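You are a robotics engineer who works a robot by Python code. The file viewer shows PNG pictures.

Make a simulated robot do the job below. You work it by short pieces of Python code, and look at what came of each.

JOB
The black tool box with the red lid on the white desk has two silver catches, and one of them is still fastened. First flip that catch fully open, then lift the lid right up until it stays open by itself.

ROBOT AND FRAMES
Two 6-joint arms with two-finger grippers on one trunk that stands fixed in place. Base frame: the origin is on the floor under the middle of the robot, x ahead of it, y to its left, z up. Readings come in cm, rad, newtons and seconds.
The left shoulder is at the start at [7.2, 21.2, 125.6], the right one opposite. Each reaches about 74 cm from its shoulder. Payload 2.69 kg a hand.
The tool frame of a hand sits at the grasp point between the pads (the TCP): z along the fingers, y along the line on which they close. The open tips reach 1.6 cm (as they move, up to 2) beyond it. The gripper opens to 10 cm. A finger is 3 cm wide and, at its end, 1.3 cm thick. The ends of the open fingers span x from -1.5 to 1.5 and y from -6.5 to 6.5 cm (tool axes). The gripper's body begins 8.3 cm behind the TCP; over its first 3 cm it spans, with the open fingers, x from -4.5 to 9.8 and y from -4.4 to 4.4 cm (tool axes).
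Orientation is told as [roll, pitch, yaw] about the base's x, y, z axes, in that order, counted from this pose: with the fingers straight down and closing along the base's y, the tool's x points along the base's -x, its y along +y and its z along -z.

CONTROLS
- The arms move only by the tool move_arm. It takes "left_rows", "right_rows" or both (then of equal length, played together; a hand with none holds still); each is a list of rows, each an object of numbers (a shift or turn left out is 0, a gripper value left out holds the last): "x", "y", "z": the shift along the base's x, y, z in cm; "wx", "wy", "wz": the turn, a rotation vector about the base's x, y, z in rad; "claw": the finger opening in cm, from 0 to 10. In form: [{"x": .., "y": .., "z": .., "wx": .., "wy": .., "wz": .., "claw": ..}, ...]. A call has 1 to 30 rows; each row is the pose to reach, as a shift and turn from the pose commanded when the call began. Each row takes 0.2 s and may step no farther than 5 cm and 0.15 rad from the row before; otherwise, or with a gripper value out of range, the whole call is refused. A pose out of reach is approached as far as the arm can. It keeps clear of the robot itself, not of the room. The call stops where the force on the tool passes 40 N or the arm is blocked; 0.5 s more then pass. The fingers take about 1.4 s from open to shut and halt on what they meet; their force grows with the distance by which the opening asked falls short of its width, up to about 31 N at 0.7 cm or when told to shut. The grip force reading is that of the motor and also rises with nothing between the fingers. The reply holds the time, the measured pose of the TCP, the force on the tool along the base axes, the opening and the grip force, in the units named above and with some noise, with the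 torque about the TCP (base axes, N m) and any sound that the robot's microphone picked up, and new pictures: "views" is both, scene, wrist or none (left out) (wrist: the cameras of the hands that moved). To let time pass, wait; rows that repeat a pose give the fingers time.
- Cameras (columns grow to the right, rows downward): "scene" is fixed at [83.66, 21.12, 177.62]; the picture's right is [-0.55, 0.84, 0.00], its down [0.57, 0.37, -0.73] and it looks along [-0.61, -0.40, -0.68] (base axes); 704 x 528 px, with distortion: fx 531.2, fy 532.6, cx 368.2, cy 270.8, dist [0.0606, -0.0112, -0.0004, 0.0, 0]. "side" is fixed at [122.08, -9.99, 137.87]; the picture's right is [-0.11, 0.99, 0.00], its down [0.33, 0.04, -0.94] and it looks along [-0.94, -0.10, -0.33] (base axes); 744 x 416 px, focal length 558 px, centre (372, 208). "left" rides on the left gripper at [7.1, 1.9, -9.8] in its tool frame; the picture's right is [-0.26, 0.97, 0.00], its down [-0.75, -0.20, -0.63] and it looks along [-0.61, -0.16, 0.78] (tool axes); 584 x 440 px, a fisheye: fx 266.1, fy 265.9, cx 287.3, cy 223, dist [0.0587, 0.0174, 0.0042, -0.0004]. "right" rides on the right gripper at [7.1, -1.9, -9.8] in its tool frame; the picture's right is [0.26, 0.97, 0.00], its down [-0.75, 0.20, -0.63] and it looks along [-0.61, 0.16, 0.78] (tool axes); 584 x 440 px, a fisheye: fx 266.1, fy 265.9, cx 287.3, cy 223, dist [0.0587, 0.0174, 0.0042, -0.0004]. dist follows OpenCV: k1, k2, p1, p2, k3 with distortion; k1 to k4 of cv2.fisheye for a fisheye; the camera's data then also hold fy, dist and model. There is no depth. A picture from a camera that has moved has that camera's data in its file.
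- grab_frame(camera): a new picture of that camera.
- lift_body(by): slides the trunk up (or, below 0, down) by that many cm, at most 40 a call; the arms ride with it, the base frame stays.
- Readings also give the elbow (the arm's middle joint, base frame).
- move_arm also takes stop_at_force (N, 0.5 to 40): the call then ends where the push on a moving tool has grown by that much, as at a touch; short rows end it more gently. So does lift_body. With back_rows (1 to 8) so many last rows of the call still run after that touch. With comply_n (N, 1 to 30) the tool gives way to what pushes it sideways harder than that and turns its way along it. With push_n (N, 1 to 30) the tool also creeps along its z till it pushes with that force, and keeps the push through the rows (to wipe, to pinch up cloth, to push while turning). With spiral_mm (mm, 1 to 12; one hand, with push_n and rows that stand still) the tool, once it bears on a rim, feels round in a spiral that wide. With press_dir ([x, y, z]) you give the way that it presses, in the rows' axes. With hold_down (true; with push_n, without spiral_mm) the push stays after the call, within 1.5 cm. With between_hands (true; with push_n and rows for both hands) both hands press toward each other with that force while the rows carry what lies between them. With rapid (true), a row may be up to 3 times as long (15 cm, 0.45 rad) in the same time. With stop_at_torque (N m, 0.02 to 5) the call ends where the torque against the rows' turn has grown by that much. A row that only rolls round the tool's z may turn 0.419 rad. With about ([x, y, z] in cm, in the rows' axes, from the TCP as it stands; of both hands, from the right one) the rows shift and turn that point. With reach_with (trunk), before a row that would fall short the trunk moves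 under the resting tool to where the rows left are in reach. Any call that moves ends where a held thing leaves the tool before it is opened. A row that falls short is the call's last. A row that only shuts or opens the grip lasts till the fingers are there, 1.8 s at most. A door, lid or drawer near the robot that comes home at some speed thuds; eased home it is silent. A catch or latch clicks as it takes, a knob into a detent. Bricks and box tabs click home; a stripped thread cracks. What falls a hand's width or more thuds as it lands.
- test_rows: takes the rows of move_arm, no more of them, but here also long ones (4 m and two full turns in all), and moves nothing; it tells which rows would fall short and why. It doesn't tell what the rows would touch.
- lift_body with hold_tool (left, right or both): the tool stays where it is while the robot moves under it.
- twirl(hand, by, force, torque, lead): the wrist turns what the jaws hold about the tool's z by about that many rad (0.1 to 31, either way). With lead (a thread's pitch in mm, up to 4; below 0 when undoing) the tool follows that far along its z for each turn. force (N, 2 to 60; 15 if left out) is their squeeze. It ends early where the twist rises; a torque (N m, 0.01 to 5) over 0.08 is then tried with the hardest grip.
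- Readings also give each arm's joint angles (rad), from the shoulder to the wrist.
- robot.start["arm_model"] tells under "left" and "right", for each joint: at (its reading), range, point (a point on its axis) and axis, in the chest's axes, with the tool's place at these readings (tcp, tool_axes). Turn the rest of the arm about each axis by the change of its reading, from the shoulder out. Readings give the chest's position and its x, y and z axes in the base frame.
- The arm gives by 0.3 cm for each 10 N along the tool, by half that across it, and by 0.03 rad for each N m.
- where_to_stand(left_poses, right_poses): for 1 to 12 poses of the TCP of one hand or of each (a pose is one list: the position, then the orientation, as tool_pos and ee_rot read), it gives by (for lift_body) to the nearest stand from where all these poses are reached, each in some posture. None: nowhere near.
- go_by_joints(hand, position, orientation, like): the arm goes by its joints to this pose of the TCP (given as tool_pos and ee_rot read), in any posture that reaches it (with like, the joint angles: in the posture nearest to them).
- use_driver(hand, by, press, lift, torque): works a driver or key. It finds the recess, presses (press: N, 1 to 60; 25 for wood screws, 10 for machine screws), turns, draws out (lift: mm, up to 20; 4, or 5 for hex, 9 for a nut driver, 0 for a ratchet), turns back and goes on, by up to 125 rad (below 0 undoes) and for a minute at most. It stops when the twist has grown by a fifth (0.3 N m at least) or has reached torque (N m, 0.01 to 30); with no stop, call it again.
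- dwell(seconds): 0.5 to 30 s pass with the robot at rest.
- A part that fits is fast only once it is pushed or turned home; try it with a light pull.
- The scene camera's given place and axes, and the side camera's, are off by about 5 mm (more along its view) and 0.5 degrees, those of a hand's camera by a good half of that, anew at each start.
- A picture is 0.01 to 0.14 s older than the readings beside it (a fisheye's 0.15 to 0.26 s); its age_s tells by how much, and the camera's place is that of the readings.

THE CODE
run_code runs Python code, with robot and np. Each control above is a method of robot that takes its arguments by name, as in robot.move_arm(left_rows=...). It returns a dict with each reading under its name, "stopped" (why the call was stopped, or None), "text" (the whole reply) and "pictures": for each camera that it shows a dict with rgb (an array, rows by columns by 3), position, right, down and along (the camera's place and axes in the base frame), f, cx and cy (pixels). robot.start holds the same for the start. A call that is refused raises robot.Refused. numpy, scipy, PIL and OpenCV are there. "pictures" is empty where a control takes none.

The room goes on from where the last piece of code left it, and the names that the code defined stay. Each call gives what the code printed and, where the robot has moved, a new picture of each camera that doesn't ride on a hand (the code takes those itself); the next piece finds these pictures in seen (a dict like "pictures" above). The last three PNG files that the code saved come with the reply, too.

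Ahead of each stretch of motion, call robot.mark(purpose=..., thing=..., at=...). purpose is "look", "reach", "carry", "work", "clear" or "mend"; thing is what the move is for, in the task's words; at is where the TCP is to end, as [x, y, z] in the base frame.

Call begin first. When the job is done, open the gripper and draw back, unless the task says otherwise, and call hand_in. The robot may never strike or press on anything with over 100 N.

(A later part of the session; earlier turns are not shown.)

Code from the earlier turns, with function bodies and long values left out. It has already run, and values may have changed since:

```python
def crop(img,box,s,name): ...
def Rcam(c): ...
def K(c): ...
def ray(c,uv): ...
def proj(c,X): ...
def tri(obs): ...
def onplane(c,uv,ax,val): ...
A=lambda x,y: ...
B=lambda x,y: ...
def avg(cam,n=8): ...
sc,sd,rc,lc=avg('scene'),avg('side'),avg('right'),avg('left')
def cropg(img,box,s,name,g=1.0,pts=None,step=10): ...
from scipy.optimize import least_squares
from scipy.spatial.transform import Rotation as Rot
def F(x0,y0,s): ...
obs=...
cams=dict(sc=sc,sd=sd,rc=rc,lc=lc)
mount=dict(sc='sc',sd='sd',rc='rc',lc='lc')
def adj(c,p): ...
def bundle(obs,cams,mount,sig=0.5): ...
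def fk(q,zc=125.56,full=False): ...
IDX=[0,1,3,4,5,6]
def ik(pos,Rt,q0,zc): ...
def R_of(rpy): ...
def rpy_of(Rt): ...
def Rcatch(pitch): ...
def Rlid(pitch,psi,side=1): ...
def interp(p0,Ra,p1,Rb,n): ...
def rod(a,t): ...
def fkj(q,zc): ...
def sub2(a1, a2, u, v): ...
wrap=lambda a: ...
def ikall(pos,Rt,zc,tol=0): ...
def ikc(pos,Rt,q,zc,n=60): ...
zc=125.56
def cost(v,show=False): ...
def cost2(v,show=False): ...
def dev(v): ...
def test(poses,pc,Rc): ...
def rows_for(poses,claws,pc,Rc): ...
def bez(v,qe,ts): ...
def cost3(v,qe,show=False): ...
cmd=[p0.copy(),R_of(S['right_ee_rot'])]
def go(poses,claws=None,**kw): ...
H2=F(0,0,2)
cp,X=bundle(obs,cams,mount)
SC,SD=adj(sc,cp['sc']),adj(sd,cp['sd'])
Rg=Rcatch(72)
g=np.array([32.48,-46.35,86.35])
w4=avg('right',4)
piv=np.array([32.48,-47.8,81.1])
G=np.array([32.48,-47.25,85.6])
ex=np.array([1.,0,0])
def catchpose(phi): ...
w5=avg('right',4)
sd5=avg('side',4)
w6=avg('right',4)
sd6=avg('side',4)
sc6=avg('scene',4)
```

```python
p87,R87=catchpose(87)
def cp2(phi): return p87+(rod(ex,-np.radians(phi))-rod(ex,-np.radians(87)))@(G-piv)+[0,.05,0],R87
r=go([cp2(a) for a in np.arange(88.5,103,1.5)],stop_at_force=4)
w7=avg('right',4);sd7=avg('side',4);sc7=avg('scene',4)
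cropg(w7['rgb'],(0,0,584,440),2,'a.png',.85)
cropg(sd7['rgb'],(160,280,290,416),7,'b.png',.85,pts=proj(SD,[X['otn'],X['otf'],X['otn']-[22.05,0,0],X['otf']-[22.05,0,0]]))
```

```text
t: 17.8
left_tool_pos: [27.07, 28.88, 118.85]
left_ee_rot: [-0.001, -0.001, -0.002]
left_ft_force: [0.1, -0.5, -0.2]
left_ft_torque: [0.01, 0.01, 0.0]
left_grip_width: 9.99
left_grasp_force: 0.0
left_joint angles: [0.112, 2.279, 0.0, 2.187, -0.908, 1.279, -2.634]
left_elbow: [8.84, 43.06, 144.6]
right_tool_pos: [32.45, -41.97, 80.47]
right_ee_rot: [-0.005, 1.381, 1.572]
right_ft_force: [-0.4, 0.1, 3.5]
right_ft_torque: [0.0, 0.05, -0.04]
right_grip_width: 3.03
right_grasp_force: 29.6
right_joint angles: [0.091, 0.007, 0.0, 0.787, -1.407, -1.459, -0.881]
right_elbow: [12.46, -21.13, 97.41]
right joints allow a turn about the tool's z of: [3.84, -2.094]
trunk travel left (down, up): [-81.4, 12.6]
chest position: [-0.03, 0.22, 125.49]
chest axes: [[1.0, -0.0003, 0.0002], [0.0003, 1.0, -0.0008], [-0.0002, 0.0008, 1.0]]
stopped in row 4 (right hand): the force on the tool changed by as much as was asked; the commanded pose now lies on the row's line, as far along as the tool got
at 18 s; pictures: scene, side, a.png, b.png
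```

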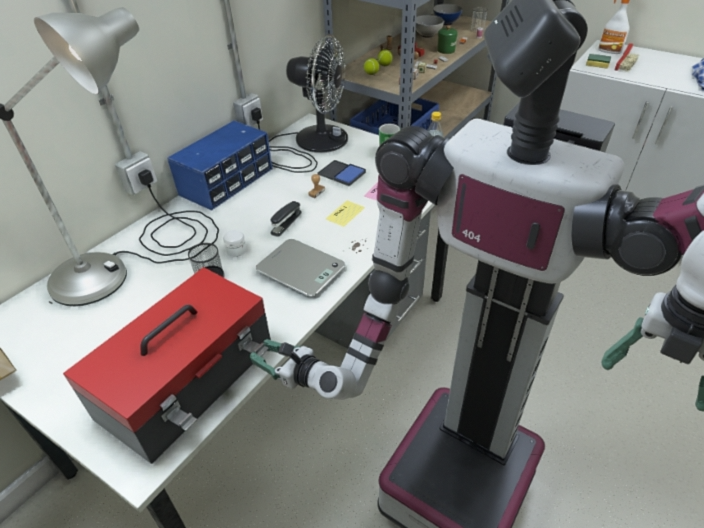

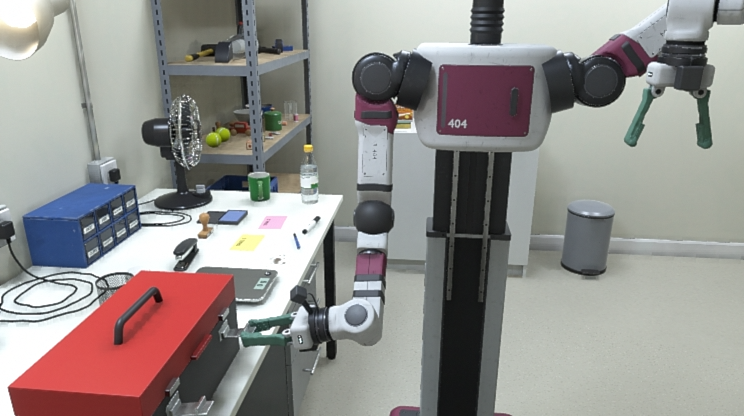

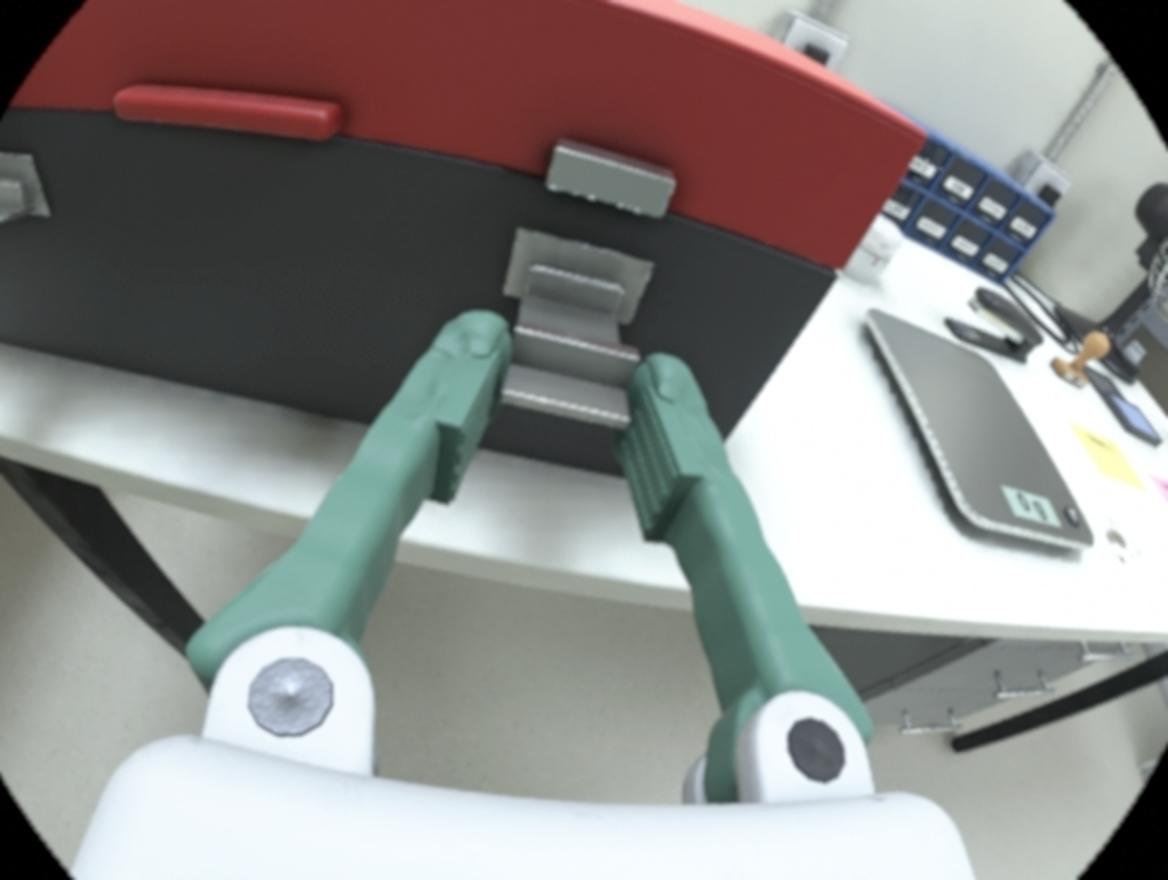

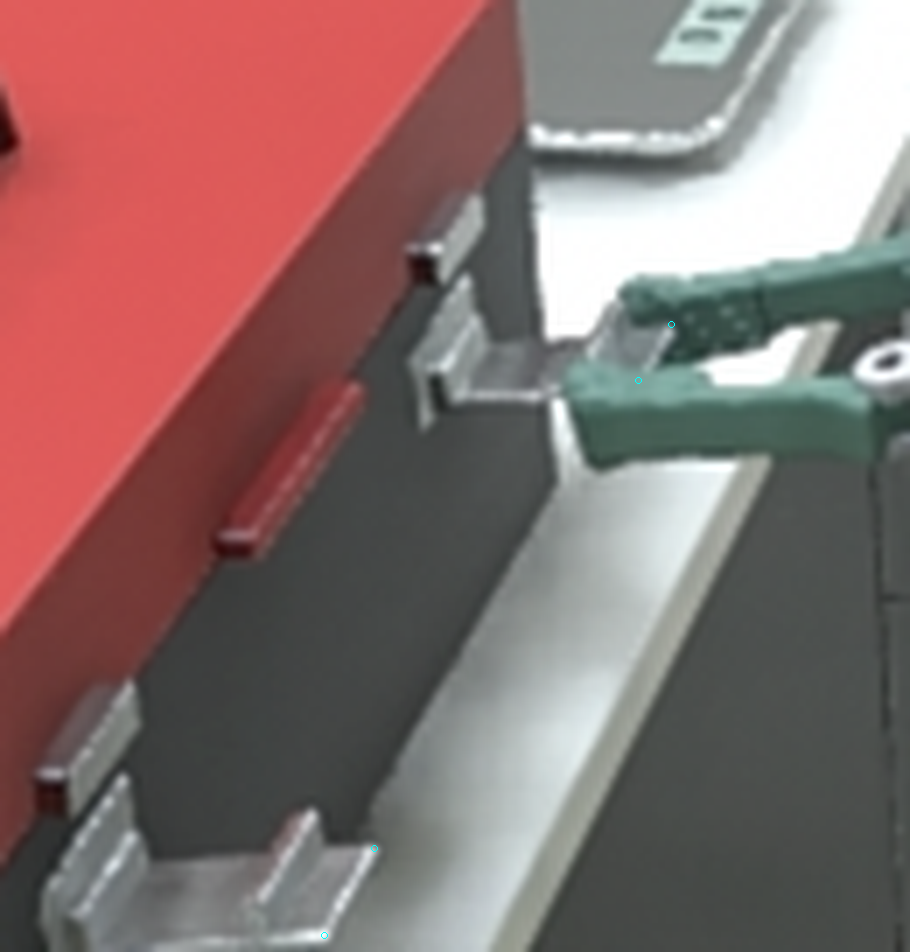

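```python
W7=adj(w7,cp['rc'])
cams.update(w7=w7);mount.update(w7='rc')
obs['frontnear']['w7']=H2(928,137);obs['seamnear']['w7']=H2(838,272)
obs['kl']=dict(w7=H2(556,146),sd=F(160,280,7)(437,250));obs['kr']=dict(w7=H2(676,179),sd=F(160,280,7)(480,197))
cams.update(w5=w5);mount.update(w5='rc');Q4=F(140,80,4)
obs['kl']['w5']=Q4(472,300);obs['kr']['w5']=Q4(720,360);obs['seamnear']['w5']=Q4(1080,419)
cp2_,X2=bundle(obs,cams,mount)
W7=adj(w7,cp2_['rc'])
print('lip bottom',onplane(W7,H2(322,139),1,-47.3),onplane(W7,H2(122,119),1,-47.3))
Hh=np.array([-68.0,83.45])
from scipy.interpolate import PchipInterpolator as PI
TH=[0,6,14,30,50,70,90,105,120]
fpitch=PI(TH,[25,29,35,41,48,56,62,65,66])
fpsi=PI(TH,[0,0,2,7,13,18,22,24,25])
fw=PI(TH,[7.6,7.6,7.5,6.8,6.2,5.8,5.4,5.4,5.4])
fu=PI(TH,[20.3,20.3,18.9,18.2,17.7,16.6,15.5,14.9,14.5])
fx=PI(TH,[42,42,42,42,41.7,41,40,39,38.5])
def lidpose(th,dv=0,info=False):
    pit,psi,w,u=float(fpitch(th)),float(fpsi(th)),float(fw(th)),float(fu(th))
    al=np.radians(th-pit);sp=np.radians((w-6.3)*3.5);a=al-sp
    # lower tip centre (u,v) so that its pad just carries the lip's or the wall's lower edge
    n=np.array([np.sin(a),np.cos(a)]);vs=[]
    for e in ((20.6,.45),(19.4,0)):
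        if e[0]<u-.7: continue
        vs.append((np.dot(e,n)-.65-u*n[0])/n[1])
    v=min(vs)+dv
    n=np.array([np.sin(al),np.cos(al)]);d=np.array([-np.cos(al),np.sin(al)])
    Cl=np.array([u,v]);T=Cl+(w/2+.7)*n-1.3*d;Cu=Cl+(w+1.4)*n
    c,s=np.cos(np.radians(th)),np.sin(np.radians(th));Wd=Hh+np.array([[c,-s],[s,c]])@T
    if info:
        E=np.array([19.5,5.1]);return np.array([np.degrees(al),v,Cu[0],Cu[1],min(Cu[1]-5.75,(Cu-E)@n-.65),(Cu-E)@d,(Cl-[19.5,0])@d])
    return np.array([float(fx(th)),*Wd]),Rlid(pit,psi,-1)
q=np.array([0.31,0.14,0,0.97,-1.05,-1.46,0.28])
for th in (0,3,6,8,10,12,14,20,30,40,50,60,70,80,90,95,100,105,110,115):
    p,Rt=lidpose(th);q,e,m=ikc(p,Rt,q,zc);print(th,p,q[IDX],round(e,2),round(m,2),lidpose(th,info=True))
```

```text
rms 0.9142107975943208
sc [-0.12 -0.14 -0.01  0.    0.   -0.01]
sd [-0.05 -0.48 -0.13  0.   -0.   -0.  ]
rc [ 0.32 -0.07 -0.01 -0.    0.    0.  ]
lc [ 0.   -0.07 -0.25 -0.    0.   -0.  ]
backnear [ 24.04 -67.86  88.38]
frontnear [ 24.33 -48.4   88.51]
frontfar [ 62.15 -48.6   88.57]
backfar [ 61.98 -68.03  88.65]
hfar [ 50.08 -58.44  88.65]
hnear [ 36.25 -58.29  88.68]
bottomnear [ 24.43 -48.53  71.29]
bottomfar [ 62.2  -48.74  71.42]
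seamnear [ 24.5  -48.45  83.46]
seamfar [ 62.18 -49.02  83.31]
ctn [ 30.75 -47.1   86.63]
ctf [ 33.75 -47.13  86.5 ]
cbn [ 30.81 -47.01  80.46]
cbf [ 33.81 -47.06  80.4 ]
otn [ 52.84 -42.39  81.01]
otf [ 55.82 -42.36  81.09]
lipn [ 39.82 -47.46  84.54]
lipf [ 46.57 -47.46  84.58]
lipnb [ 39.9  -47.29  83.91]
keepn [ 52.74 -47.51  84.82]
keepf [ 55.67 -47.78  84.78]
kl [ 34.1  -47.41  84.82]
kr [ 30.89 -47.41  84.85]
lip bottom [ 40.39 -47.3   83.8 ] [ 47.16 -47.3   83.77]
0 [ 42.   -48.42  87.61] [ 0.3   0.2   1.03 -0.94 -1.45  0.21] 0.0 0.56 [-25.    -0.47  16.5    7.69   1.94   1.63  -0.53]
3 [ 42.   -48.58  88.66] [ 0.29  0.22  1.11 -0.88 -1.48  0.14] 0.0 0.52 [-23.95  -0.45  16.65   7.77   2.02   1.52  -0.55]
6 [ 42.   -48.81  89.7 ] [ 0.29  0.24  1.19 -0.83 -1.52  0.08] 0.0 0.49 [-23.    -0.44  16.78   7.84   2.09   1.43  -0.56]
8 [ 42.   -49.18  90.26] [ 0.29  0.26  1.23 -0.78 -1.54  0.05] 0.0 0.47 [-22.53  -0.53  16.66   7.77   2.02   1.59  -0.36]
10 [ 42.   -49.78  90.62] [ 0.28  0.28  1.27 -0.73 -1.55  0.02] 0.0 0.46 [-22.18  -0.74  16.29   7.56   1.81   2.04   0.12]
12 [ 42.   -50.42  90.94] [ 0.28  0.31  1.3  -0.67 -1.55 -0.01] 0.0 0.45 [-21.74  -0.96  15.89   7.34   1.59   2.52   0.63]
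14 [ 42.   -50.89  91.38] [ 0.27  0.33  1.34 -0.63 -1.56 -0.03] 0.0 0.45 [-21.    -1.07  15.71   7.24   1.49   2.77   0.94]
20 [ 42.   -51.84  93.05] [ 0.26  0.39  1.44 -0.52 -1.6  -0.08] 0.0 0.4 [-17.61  -1.04  15.92   7.24   1.49   2.76   1.22]
30 [ 42.   -53.48  95.68] [ 0.24  0.5   1.57 -0.35 -1.65 -0.13] 0.01 0.35 [-11.    -0.94  16.64   7.11   1.36   2.43   1.46]
40 [ 41.9  -55.57  98.11] [ 0.21  0.65  1.67 -0.13 -1.68 -0.11] 0.01 0.33 [-4.47 -0.78 17.34  7.07  1.32  2.    1.6 ]
50 [ 41.7  -58.13 100.14] [ 0.17  0.83  1.72  0.11 -1.64 -0.06] 0.0 0.36 [ 2.   -0.58 17.97  7.01  1.21  1.6   1.78]
60 [ 41.4  -61.25 101.49] [ 0.11  1.02  1.69  0.36 -1.52  0.  ] 0.0 0.49 [ 7.92 -0.31 18.22  7.01  1.07  1.53  2.23]
70 [ 41.   -64.69 102.18] [ 0.07  1.17  1.6   0.57 -1.34 -0.  ] 0.0 0.66 [14.    0.11 18.34  7.1   1.01  1.61  2.84]
80 [ 40.54 -68.28 102.26] [ 0.07  1.24  1.44  0.74 -1.18 -0.11] 0.0 0.82 [20.74  0.75 18.49  7.25  1.    1.71  3.51]
90 [ 40.   -71.99 101.69] [ 0.14  1.25  1.2   0.88 -1.08 -0.32] 0.0 0.93 [28.    1.6  18.69  7.6   1.18  1.89  4.28]
95 [ 39.66 -73.86 101.18] [ 0.22  1.24  1.04  0.93 -1.04 -0.47] 0.0 0.97 [31.81  2.09 18.86  7.87  1.37  2.    4.69]
100 [ 39.29 -75.73 100.48] [ 0.36  1.21  0.8   0.97 -1.   -0.67] 0.0 0.76 [35.74  2.65 19.05  8.17  1.58  2.16  5.14]
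105 [ 39.  -77.6  99.6] [ 0.72  1.16  0.26  0.95 -0.91 -1.07] 1.15 0.22 [40.    3.33 19.27  8.54  1.84  2.38  5.66]
110 [ 38.79 -79.49  98.49] [ 0.68  1.15  0.26  1.   -0.91 -1.1 ] 3.85 0.22 [44.52  4.14 19.52  8.99  2.13  2.72  6.29]
115 [ 38.62 -81.4   97.1 ] [ 0.64  1.13  0.26  1.05 -0.9  -1.13] 6.51 0.22 [49.15  5.13 19.76  9.58  2.47  3.22  7.08]
at 18 s; pictures: none, as the robot has not moved
```

```python
fpitch=PI(TH,[25,29,35,41,48,56,61,62,62])
fpsi=PI(TH,[0,0,2,7,13,19,24,27,28])
fw=PI(TH,[7.5,7.5,7.3,6.6,6.0,5.6,5.0,5.0,5.0])
fu=PI(TH,[20.35,20.3,18.9,18.3,17.9,17.0,16.2,15.9,15.8])
fx=PI(TH,[42.2,42.2,42.2,42,41.7,40.8,39.6,38.6,38.2])
q=np.array([0.31,0.14,0,0.97,-1.05,-1.46,0.28])
for th in (0,14,30,50,60,70,80,90,95,100,105,110):
    p,Rt=lidpose(th);q,e,m=ikc(p,Rt,q,zc);print(th,p,q[IDX],round(e,2),round(m,2),lidpose(th,info=True))
pL,RL=lidpose(0,dv=-.6);pa,Ra=cmd
from scipy.interpolate import CubicSpline
tt=[0,.2,.45,.7,.88,1];pp=np.array([pa,[32.7,-40.6,83.2],[36.3,-40.8,87.0],[40.9,-43.6,88.0],[42.15,-46.9,87.4],pL])
sp=PI(tt,pp);fr=PI([0,.15,.5,.85,1],[0,.03,.48,.97,1]);wv=Rot.from_matrix(RL@Ra.T).as_rotvec()
T_=np.linspace(0,1,19)[1:];trans=[(sp(t),Rot.from_rotvec(wv*fr(t)).as_matrix()@Ra) for t in T_];cl=np.interp(T_,[0,.4,.7],[5.2,5.6,7.5])
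def boxd(P_,lo,hi): return np.linalg.norm(np.maximum(0,np.maximum(lo-P_,P_-hi)),axis=1).min()
q=np.array(r['right_joint angles'])
for (p,Rt),w in zip(trans,cl):
    F_=np.array([p+Rt@np.array([x,s*(w/2+.7),z]) for x in(-.85,0,.85) for s in(1,-1) for z in(1.3,0,-1.5,-3)])
    q,e,m=ikc(p,Rt,q,zc)
    print(p,round(boxd(F_,np.array([30.9,-48.5,80.6]),np.array([34.1,-42.3,82]))-.65,2),round(boxd(F_,np.array([24,-68,71]),np.array([62,-48.5,88.6]))-.65,2),round(boxd(F_,np.array([40,-49,83.8]),np.array([47,-47.3,84.6]))-.65,2),round(m,2))
print(np.diff(fr(T_)).max()*np.linalg.norm(wv))
test(trans+[lidpose(a) for a in (14,30,50,70,80,90,95,100,105,110)],*cmd)
```

```text
0 [ 42.2  -48.35  87.6 ] [ 0.31  0.2   1.02 -0.94 -1.45  0.21] 0.0 0.56 [-25.    -0.43  16.59   7.63   1.88   1.57  -0.59]
14 [ 42.2  -50.84  91.32] [ 0.28  0.33  1.33 -0.63 -1.56 -0.03] 0.0 0.45 [-21.    -1.04  15.78   7.08   1.33   2.76   0.93]
30 [ 42.   -53.35  95.69] [ 0.24  0.5   1.57 -0.35 -1.66 -0.13] 0.0 0.35 [-11.    -0.9   16.77   6.95   1.2    2.32   1.35]
50 [ 41.7  -57.94 100.24] [ 0.17  0.83  1.72  0.1  -1.65 -0.06] 0.0 0.35 [ 2.   -0.57 18.16  6.82  1.03  1.4   1.58]
60 [ 41.32 -61.01 101.66] [ 0.1   1.03  1.72  0.37 -1.52  0.02] 0.0 0.49 [ 7.84 -0.34 18.47  6.8   0.89  1.25  1.95]
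70 [ 40.8  -64.39 102.47] [ 0.03  1.19  1.64  0.59 -1.32  0.03] 0.0 0.68 [14.    0.03 18.69  6.82  0.83  1.2   2.43]
80 [ 40.23 -67.88 102.68] [ 0.    1.28  1.5   0.77 -1.14 -0.06] 0.0 0.87 [20.99  0.59 18.94  6.79  0.73  1.13  2.96]
90 [ 39.6  -71.51 102.34] [ 0.04  1.3   1.3   0.9  -1.01 -0.24] 0.0 1.0 [29.    1.34 19.3   6.94  0.86  1.06  3.54]
95 [ 39.24 -73.36 101.98] [ 0.09  1.29  1.17  0.96 -0.96 -0.36] 0.0 1.04 [33.51  1.78 19.61  7.11  1.09  1.02  3.84]
100 [ 38.87 -75.23 101.44] [ 0.17  1.27  1.02  1.02 -0.93 -0.52] 0.01 0.98 [38.15  2.28 19.92  7.31  1.35  1.03  4.18]
105 [ 38.6  -77.1  100.72] [ 0.31  1.23  0.78  1.06 -0.9  -0.73] 0.0 0.75 [43.    2.86 20.26  7.54  1.66  1.11  4.59]
110 [ 38.42 -78.99  99.78] [ 0.58  1.19  0.38  1.07 -0.86 -1.07] 1.16 0.35 [48.    3.56 20.61  7.85  2.01  1.3   5.09]
[ 32.47 -41.41  81.2 ] 1.05 4.99 5.79 0.39
[ 32.53 -40.95  81.95] 1.06 5.45 5.87 0.38
[ 32.63 -40.65  82.73] 1.05 5.71 5.92 0.37
[ 32.79 -40.6   83.54] 0.92 5.69 5.83 0.37
[ 33.34 -40.62  84.5 ] 0.65 5.56 5.52 0.37
[ 34.21 -40.66  85.5 ] 0.94 5.37 5.09 0.37
[ 35.22 -40.72  86.37] 1.39 5.16 4.97 0.38
[ 36.21 -40.79  86.96] 1.59 4.95 5.14 0.39
[ 37.22 -41.03  87.31] 1.68 4.69 5.32 0.4
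[ 38.38 -41.57  87.61] 2.28 4.17 5.44 0.42
[ 39.53 -42.3   87.84] 2.89 3.49 4.93 0.44
[ 40.49 -43.12  87.98] 3.8 2.92 4.0 0.45
[ 41.12 -43.94  87.98] 4.72 2.49 3.24 0.47
[ 41.63 -44.99  87.82] 5.6 2.03 2.27 0.49
[ 42.01 -46.11  87.59] 6.23 1.79 1.34 0.52
[ 42.16 -47.03  87.37] 6.47 1.5 0.72 0.54
[ 42.19 -47.75  87.18] 6.58 0.79 0.57 0.56
[ 42.2  -48.35  87.  ] 6.61 0.2 0.53 0.57
0.1540333757151073
right hand would fall short: row 28 (row 28: the arm is stretched; short by 1.3 cm and 0.0 rad; no clear posture reaches the last pose from here; with reach_with the robot looks for a place from which the rows are in reach)
at 18 s; pictures: scene, side
```

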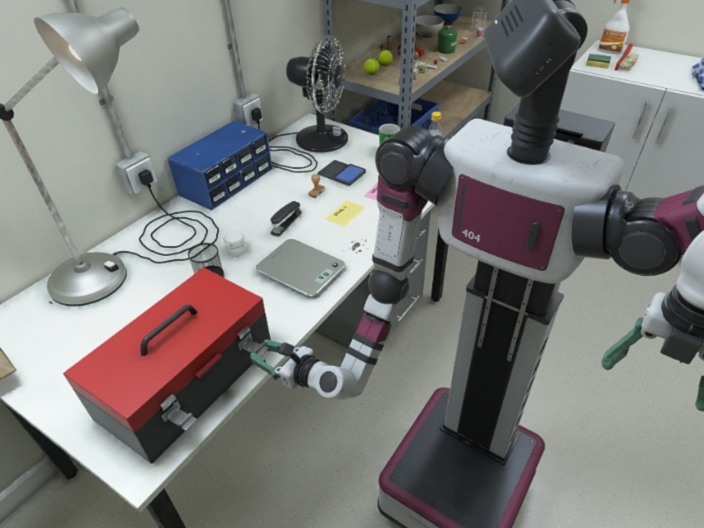

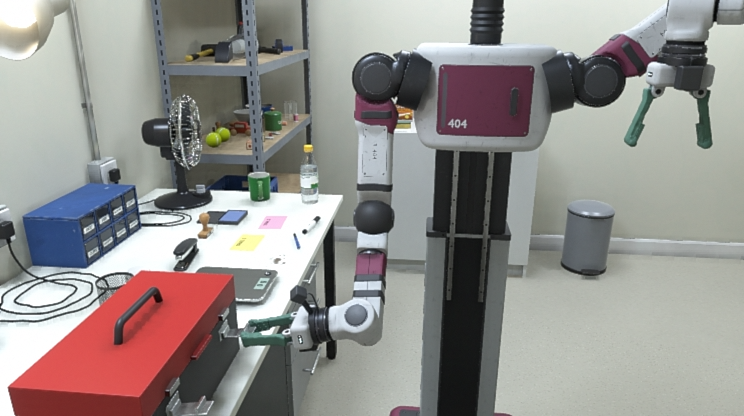

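```python
T_=np.linspace(0,1,21)[1:];trans=[(sp(t),Rot.from_rotvec(wv*fr(t)).as_matrix()@Ra) for t in T_];cl=np.interp(T_,[0,.45,.65],[5.4,5.4,7.5])
robot.mark(purpose='clear',thing='the opened silver catch',at=[float(x) for x in pa])
r=robot.move_arm(right_rows=[dict(claw=5.4)]);print(r['right_grip_width'],r['right_tool_pos'],r['right_ee_rot'],r['stopped'])
assert r['right_grip_width']>5
robot.mark(purpose='reach',thing='the red lid',at=[float(x) for x in pL])
r=go(trans,list(cl))
w8=avg('right',4);sd8=avg('side',4)
cropg(w8['rgb'],(0,0,584,440),2,'a.png',.85)
cropg(sd8['rgb'],(160,280,290,416),7,'b.png',.85,pts=proj(SD,[X['otn'],X['otf'],X['otn']-[22.05,0,0],X['otf']-[22.05,0,0]]))
```

```text
5.4 [32.55, -42.14, 80.32] [0.018, 1.375, 1.585] None
t: 24.0
left_tool_pos: [27.12, 28.85, 118.83]
left_ee_rot: [-0.003, -0.001, -0.001]
left_ft_force: [0.6, 0.5, 0.6]
left_ft_torque: [0.0, 0.01, -0.01]
left_grip_width: 9.99
left_grasp_force: 0.0
left_joint angles: [0.112, 2.279, 0.0, 2.187, -0.908, 1.279, -2.634]
left_elbow: [8.84, 43.06, 144.6]
right_tool_pos: [42.17, -48.37, 86.94]
right_ee_rot: [-1.128, -0.003, 0.01]
right_ft_force: [-1.4, 3.0, 2.0]
right_ft_torque: [0.1, 0.02, -0.01]
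right_grip_width: 7.49
right_grasp_force: 0.0
right_joint angles: [0.3, 0.202, 0.0, 1.002, -0.934, -1.421, 0.232]
right_elbow: [18.68, -26.44, 99.45]
right joints allow a turn about the tool's z of: [2.618, -3.142]
trunk travel left (down, up): [-81.4, 12.6]
chest position: [-0.13, 0.13, 125.59]
chest axes: [[1.0, 0.0003, 0.0004], [-0.0003, 1.0, -0.0013], [-0.0004, 0.0013, 1.0]]
at 24 s; pictures: scene, side, a.png, b.png
```

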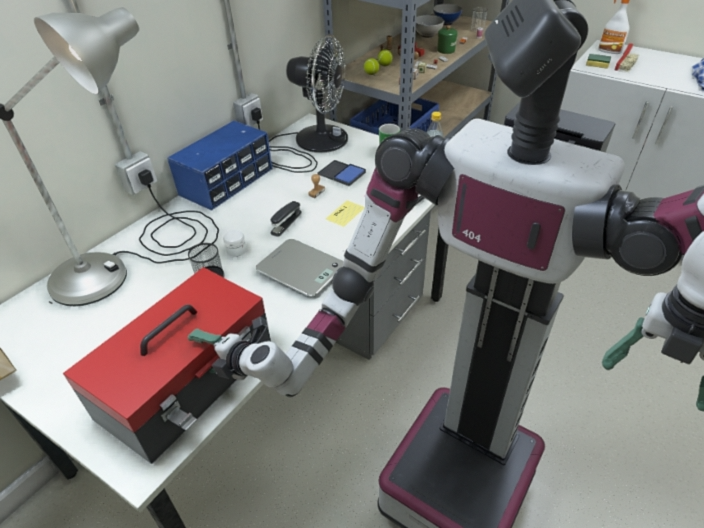

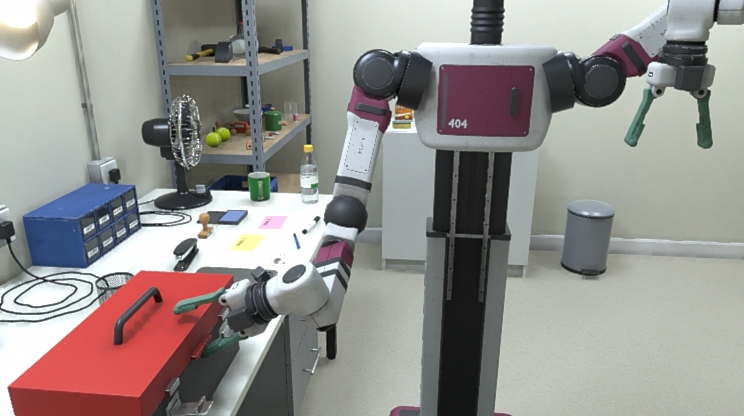

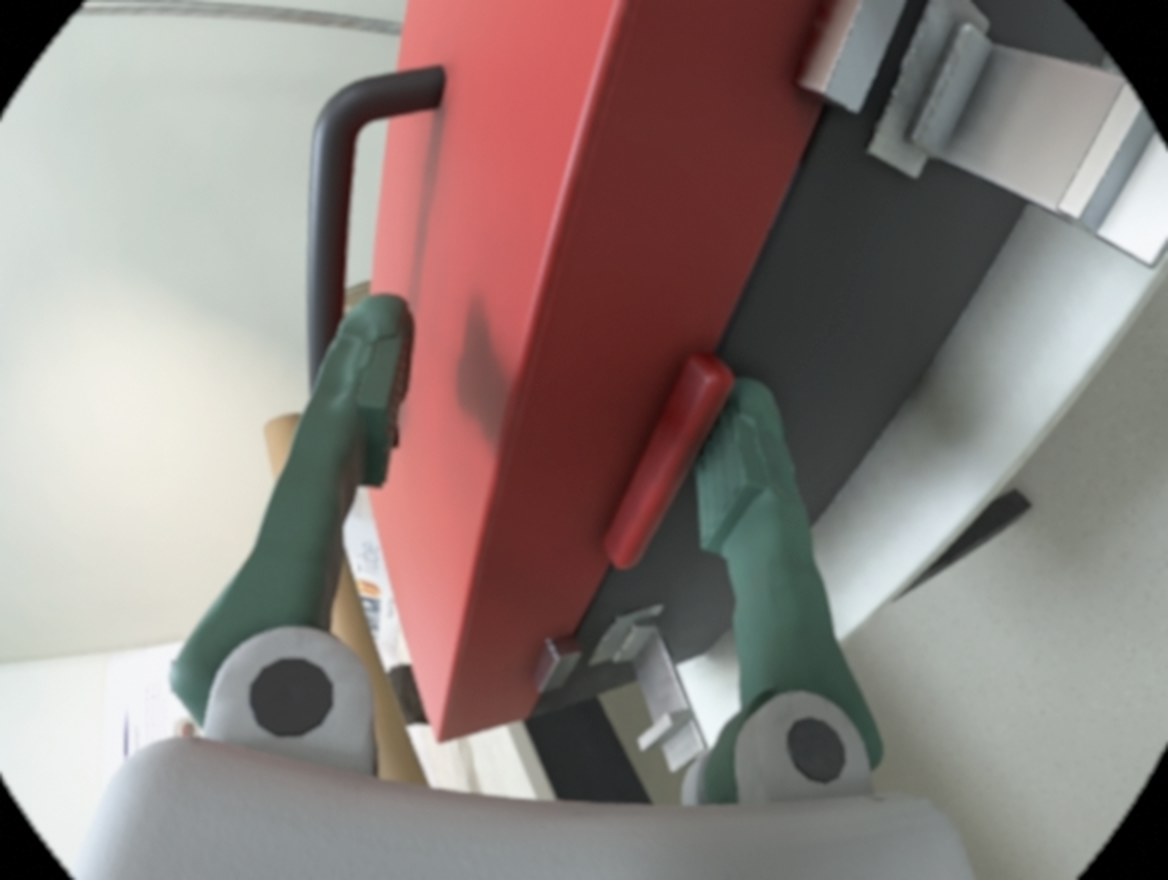

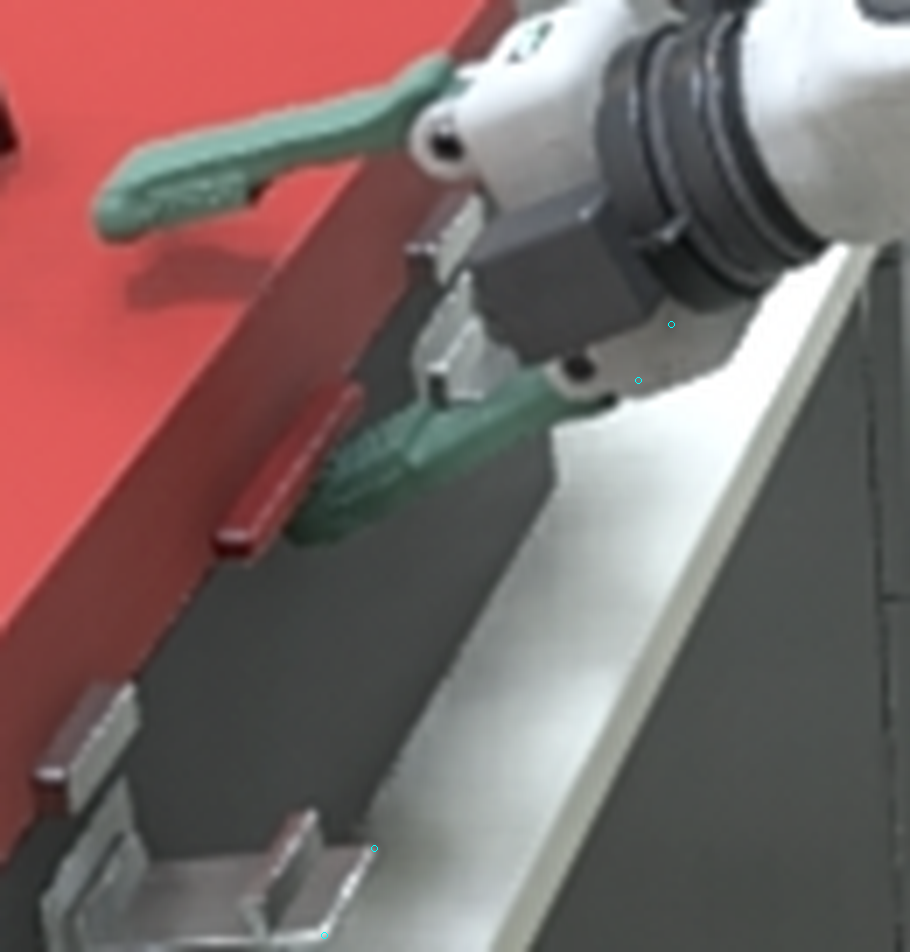

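```python
Hh=np.array([-67.82,83.45])
robot.mark(purpose='work',thing='the red lid',at=[float(x) for x in lidpose(103)[0]])
ths=[0,2,4,6,8,10,12,14,16,18]
r=go([lidpose(a) for a in ths],stop_at_force=12)
w9=avg('right',4);sd9=avg('side',4)
def lidpts(th,H=(-68.0,83.45)):
    c,s=np.cos(np.radians(th)),np.sin(np.radians(th));M=np.array([[c,-s],[s,c]]);H=np.array(H)
    return np.array([[p[0],*(H+M@(p[1:]-H))] for p in (X2['frontnear'],X2['frontfar'],X2['seamnear'],X2['backnear'],X2['backfar'],X2['lipn'])])
cropg(w9['rgb'],(0,0,584,440),2,'a.png',.85)
cropg(sd9['rgb'],(0,216,330,416),4,'b.png',.85,pts=proj(SD,lidpts(18)))
```

```text
t: 27.0
left_tool_pos: [27.02, 28.8, 118.81]
left_ee_rot: [-0.001, -0.001, -0.001]
left_ft_force: [0.0, -0.2, -0.3]
left_ft_torque: [-0.02, 0.01, -0.01]
left_grip_width: 9.99
left_grasp_force: 0.1
left_joint angles: [0.112, 2.279, 0.0, 2.187, -0.906, 1.279, -2.634]
left_elbow: [8.84, 43.06, 144.6]
right_tool_pos: [42.15, -51.32, 92.41]
right_ee_rot: [-0.916, -0.035, 0.051]
right_ft_force: [-0.5, 4.3, -1.3]
right_ft_torque: [0.08, 0.03, -0.05]
right_grip_width: 7.58
right_grasp_force: 1.4
right_joint angles: [0.262, 0.37, 0.0, 1.412, -0.546, -1.587, -0.072]
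right_elbow: [17.64, -30.98, 100.47]
right joints allow a turn about the tool's z of: [2.967, -2.793]
trunk travel left (down, up): [-81.4, 12.6]
chest position: [0.1, 0.09, 125.57]
chest axes: [[1.0, 0.0, 0.0001], [0.0, 1.0, -0.0005], [-0.0001, 0.0005, 1.0]]
at 27 s; pictures: scene, side, a.png, b.png
```

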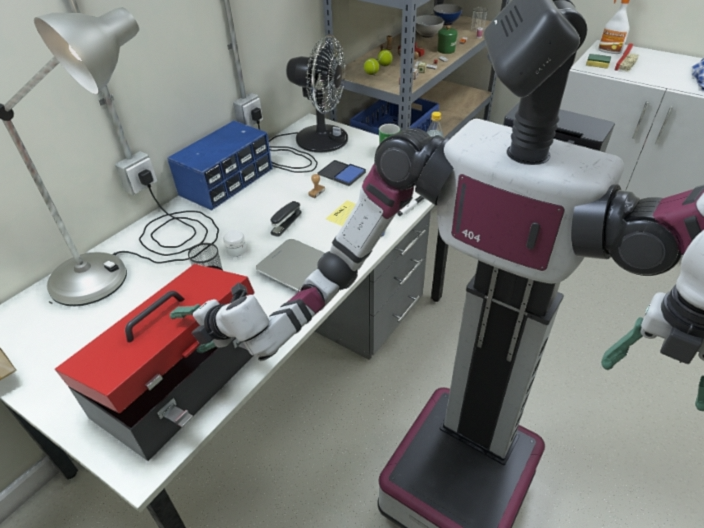

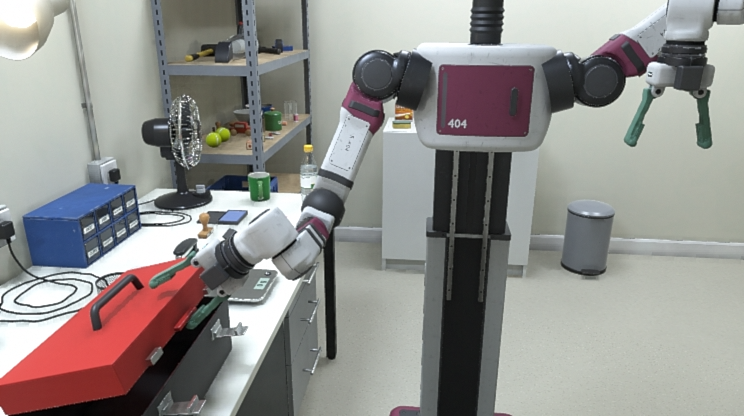

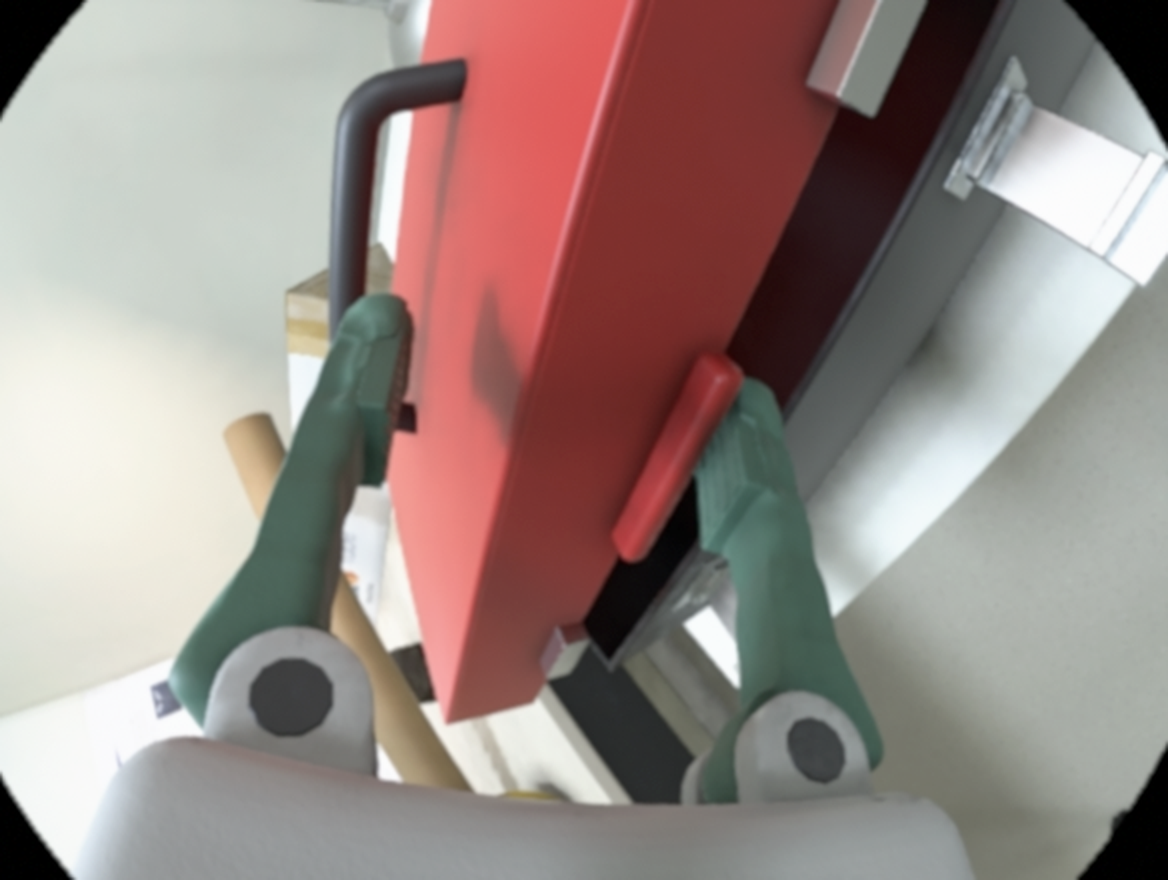

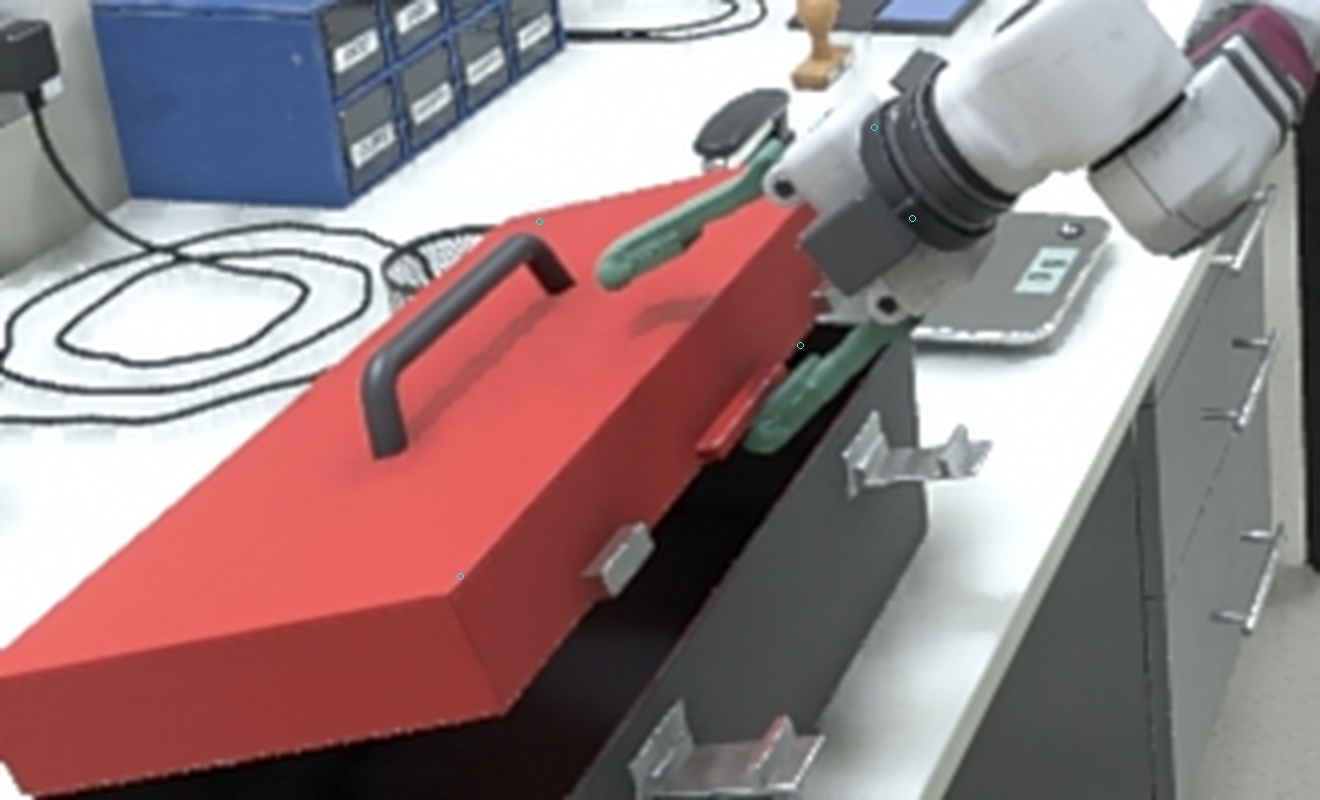

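```python
sc9=avg('scene',6)
cropg(sc9['rgb'],(45,345,205,470),7,'a.png',.7)
cropg(sc9['rgb'],(115,250,275,375),7,'b.png',.7)
cropg(w9['rgb'],(290,150,420,300),7,'c.png',.7)
```

```text
at 27 s; pictures: a.png, b.png, c.png
```

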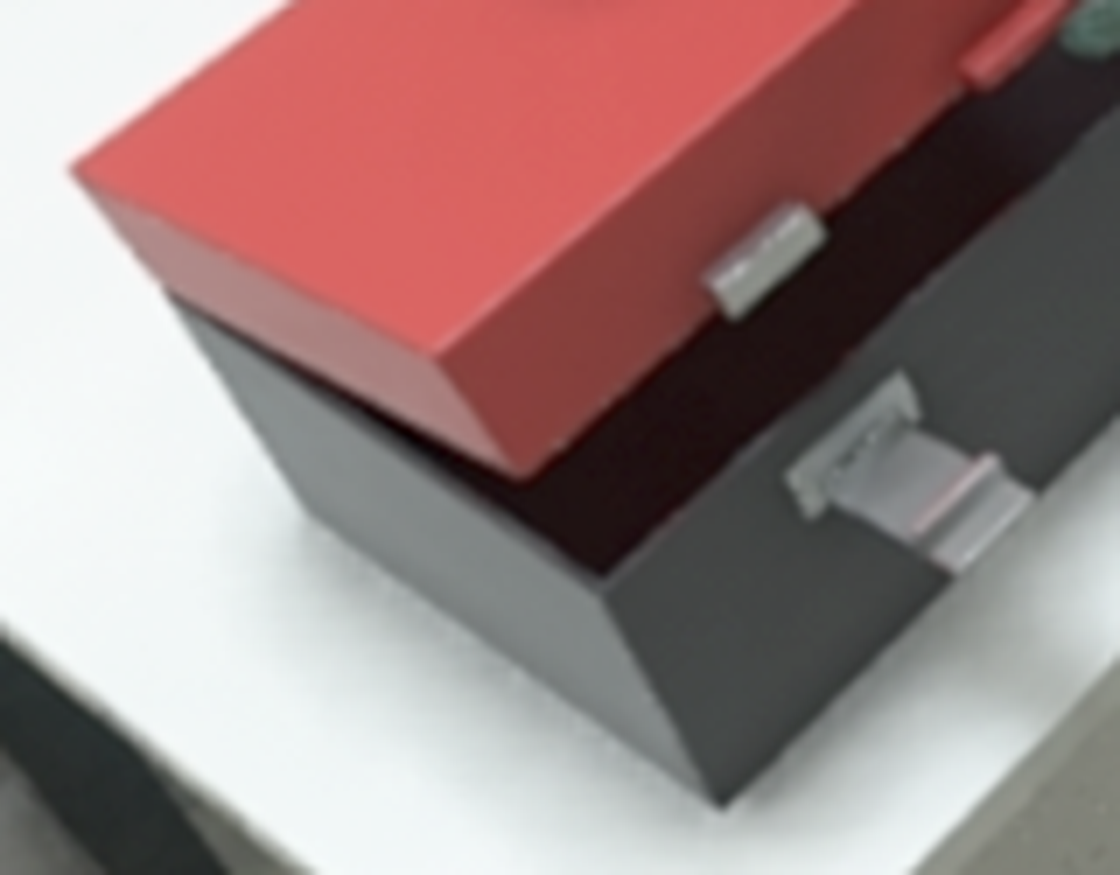

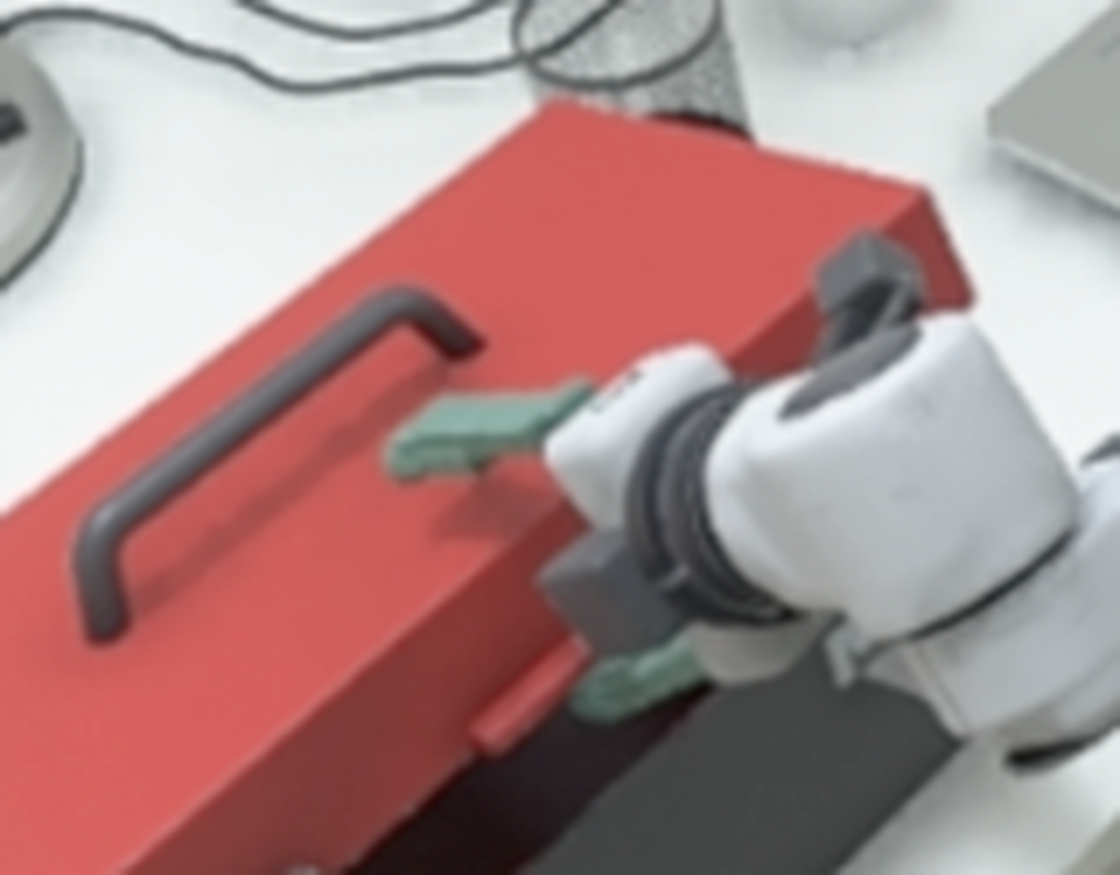

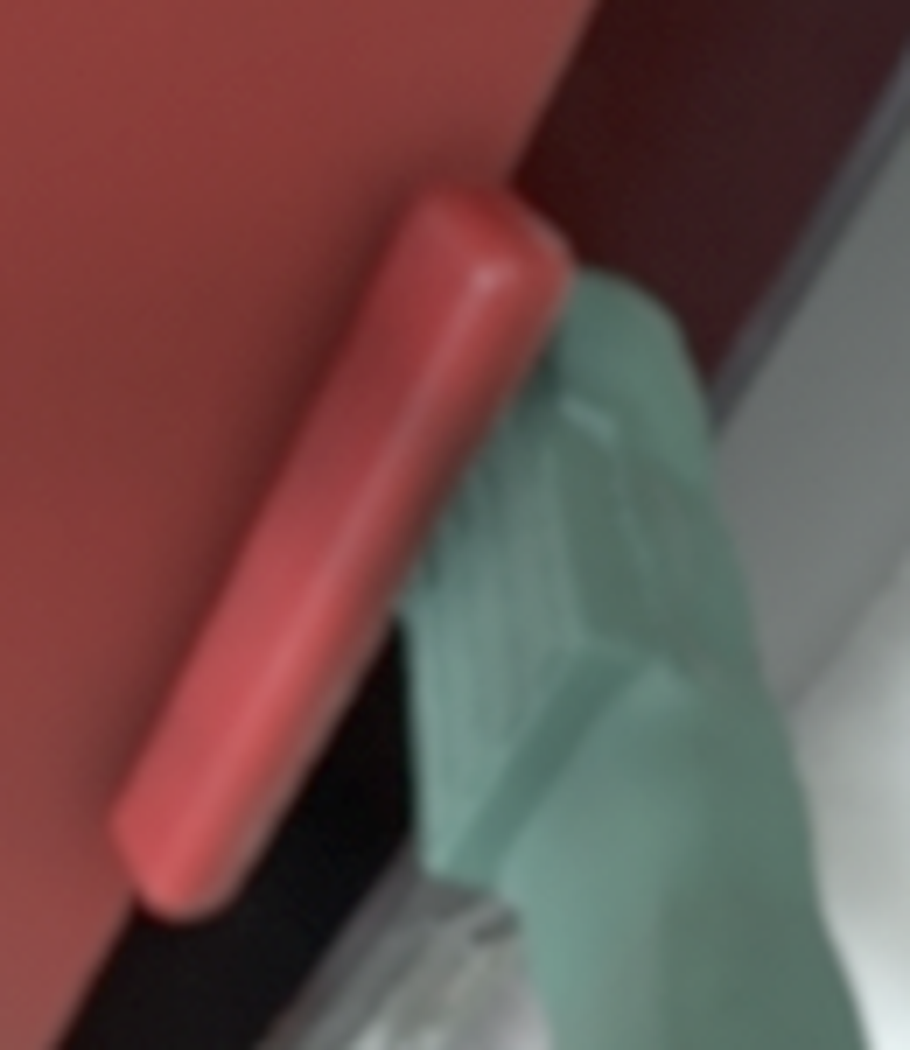

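```python
cp=cp2_;SC,SD=adj(sc,cp['sc']),adj(sd,cp['sd'])
C0=np.array([43.3,-58.2,0]);ez=np.array([0,0,1.])
MP=dict(X2);MP['seamfar']=np.array([62.15,-48.6,83.55])
def place(Pt,par,lid):
    dx,dy,yaw,th,hy,hz=par;Pt=np.array(Pt,float)
    if lid: H=np.array([0,hy,hz]);Pt=H+rod(ex,np.radians(th))@(Pt-H)
    return C0+rod(ez,np.radians(yaw))@(Pt-C0)+[dx,dy,0]
def off(n,k):
    if k in('sc','sd') and k in obs.get(n,{}): return np.array(obs[n][k])-proj(SC if k=='sc' else SD,MP[n])[0]
    return np.zeros(2)
def fitbox(frames,inits):
    def res(v):
        out=[(v[0]+68.05)/.4,(v[1]-83.5)/.3]
        for j,(ob,wc) in enumerate(frames):
            par=np.r_[v[2+4*j:6+4*j],v[:2]];cs=dict(sc=SC,sd=SD,w=adj(wc,cp['rc']))
            for n,lid,k,uv in ob: out+=list((proj(cs[k],place(MP[n],par,lid))[0]+off(n,k)-uv)/(2. if k=='w' else .4))
        return np.array(out)
    s=least_squares(res,np.r_[-68,83.5,np.ravel(inits)],loss='soft_l1');print('hinge',s.x[:2],'frames',s.x[2:].reshape(-1,4),'rms',np.sqrt(np.mean(s.fun**2)))
    return np.r_[s.x[-4:],s.x[:2]]
a7=F(45,345,7);b7=F(115,250,7);d4=F(0,216,4)
ob9=[('backfar',1,'sc',a7(68,167)),('frontfar',1,'sc',a7(437,358)),('seamfar',1,'sc',a7(520,483)),('seamfar',0,'sc',a7(603,597)),('bottomfar',0,'sc',a7(722,812)),('backnear',1,'sc',b7(553,97)),('frontnear',1,'sc',b7(928,188)),('seamnear',1,'sc',b7(976,299)),('otn',0,'sc',a7(1035,493)),('otf',0,'sc',a7(957,572)),
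('backnear',1,'sd',d4(510,217)),('frontfar',1,'sd',d4(447,594)),('bottomnear',0,'sd',d4(929,530)),('otn',0,'sd',d4(822,737)),('frontfar',1,'w',H2(447,723)),('kl',1,'w',H2(838,98))]
par=fitbox([(ob9,w9)],[[0,-1,0,16]])
def tolid(Pt,par):
    dx,dy,yaw,th,hy,hz=par;Pt=C0+rod(ez,-np.radians(yaw))@(np.array(Pt)-C0-[dx,dy,0]);return rod(ex,-np.radians(th))@(Pt-[0,hy,hz])
pn,Rn=np.array(r['right_tool_pos']),R_of(r['right_ee_rot'])
for s in(1,-1):print(tolid(pn+Rn@np.array([0,s*4.5,1.3]),par),tolid(cmd[0]+cmd[1]@np.array([0,s*4.5,1.3]),par))
print('front u',-48.5-par[4])
print('at touch',np.array([42.17,-48.37,86.94])+R_of([-1.128,-0.003,0.01])@np.array([0,4.45,1.3]))
```

```text
hinge [-68.53  83.6 ] frames [[ 0.08 -1.4   0.78 15.02]] rms 1.4943943474951729
[42.28 20.8  -0.98] [42.31 20.8  -0.96]
[42.23 17.35  7.34] [42.24 17.46  7.4 ]
front u 20.029377642082693
at touch [ 42.18 -47.64  82.36]
at 27 s; pictures: none, as the robot has not moved
```

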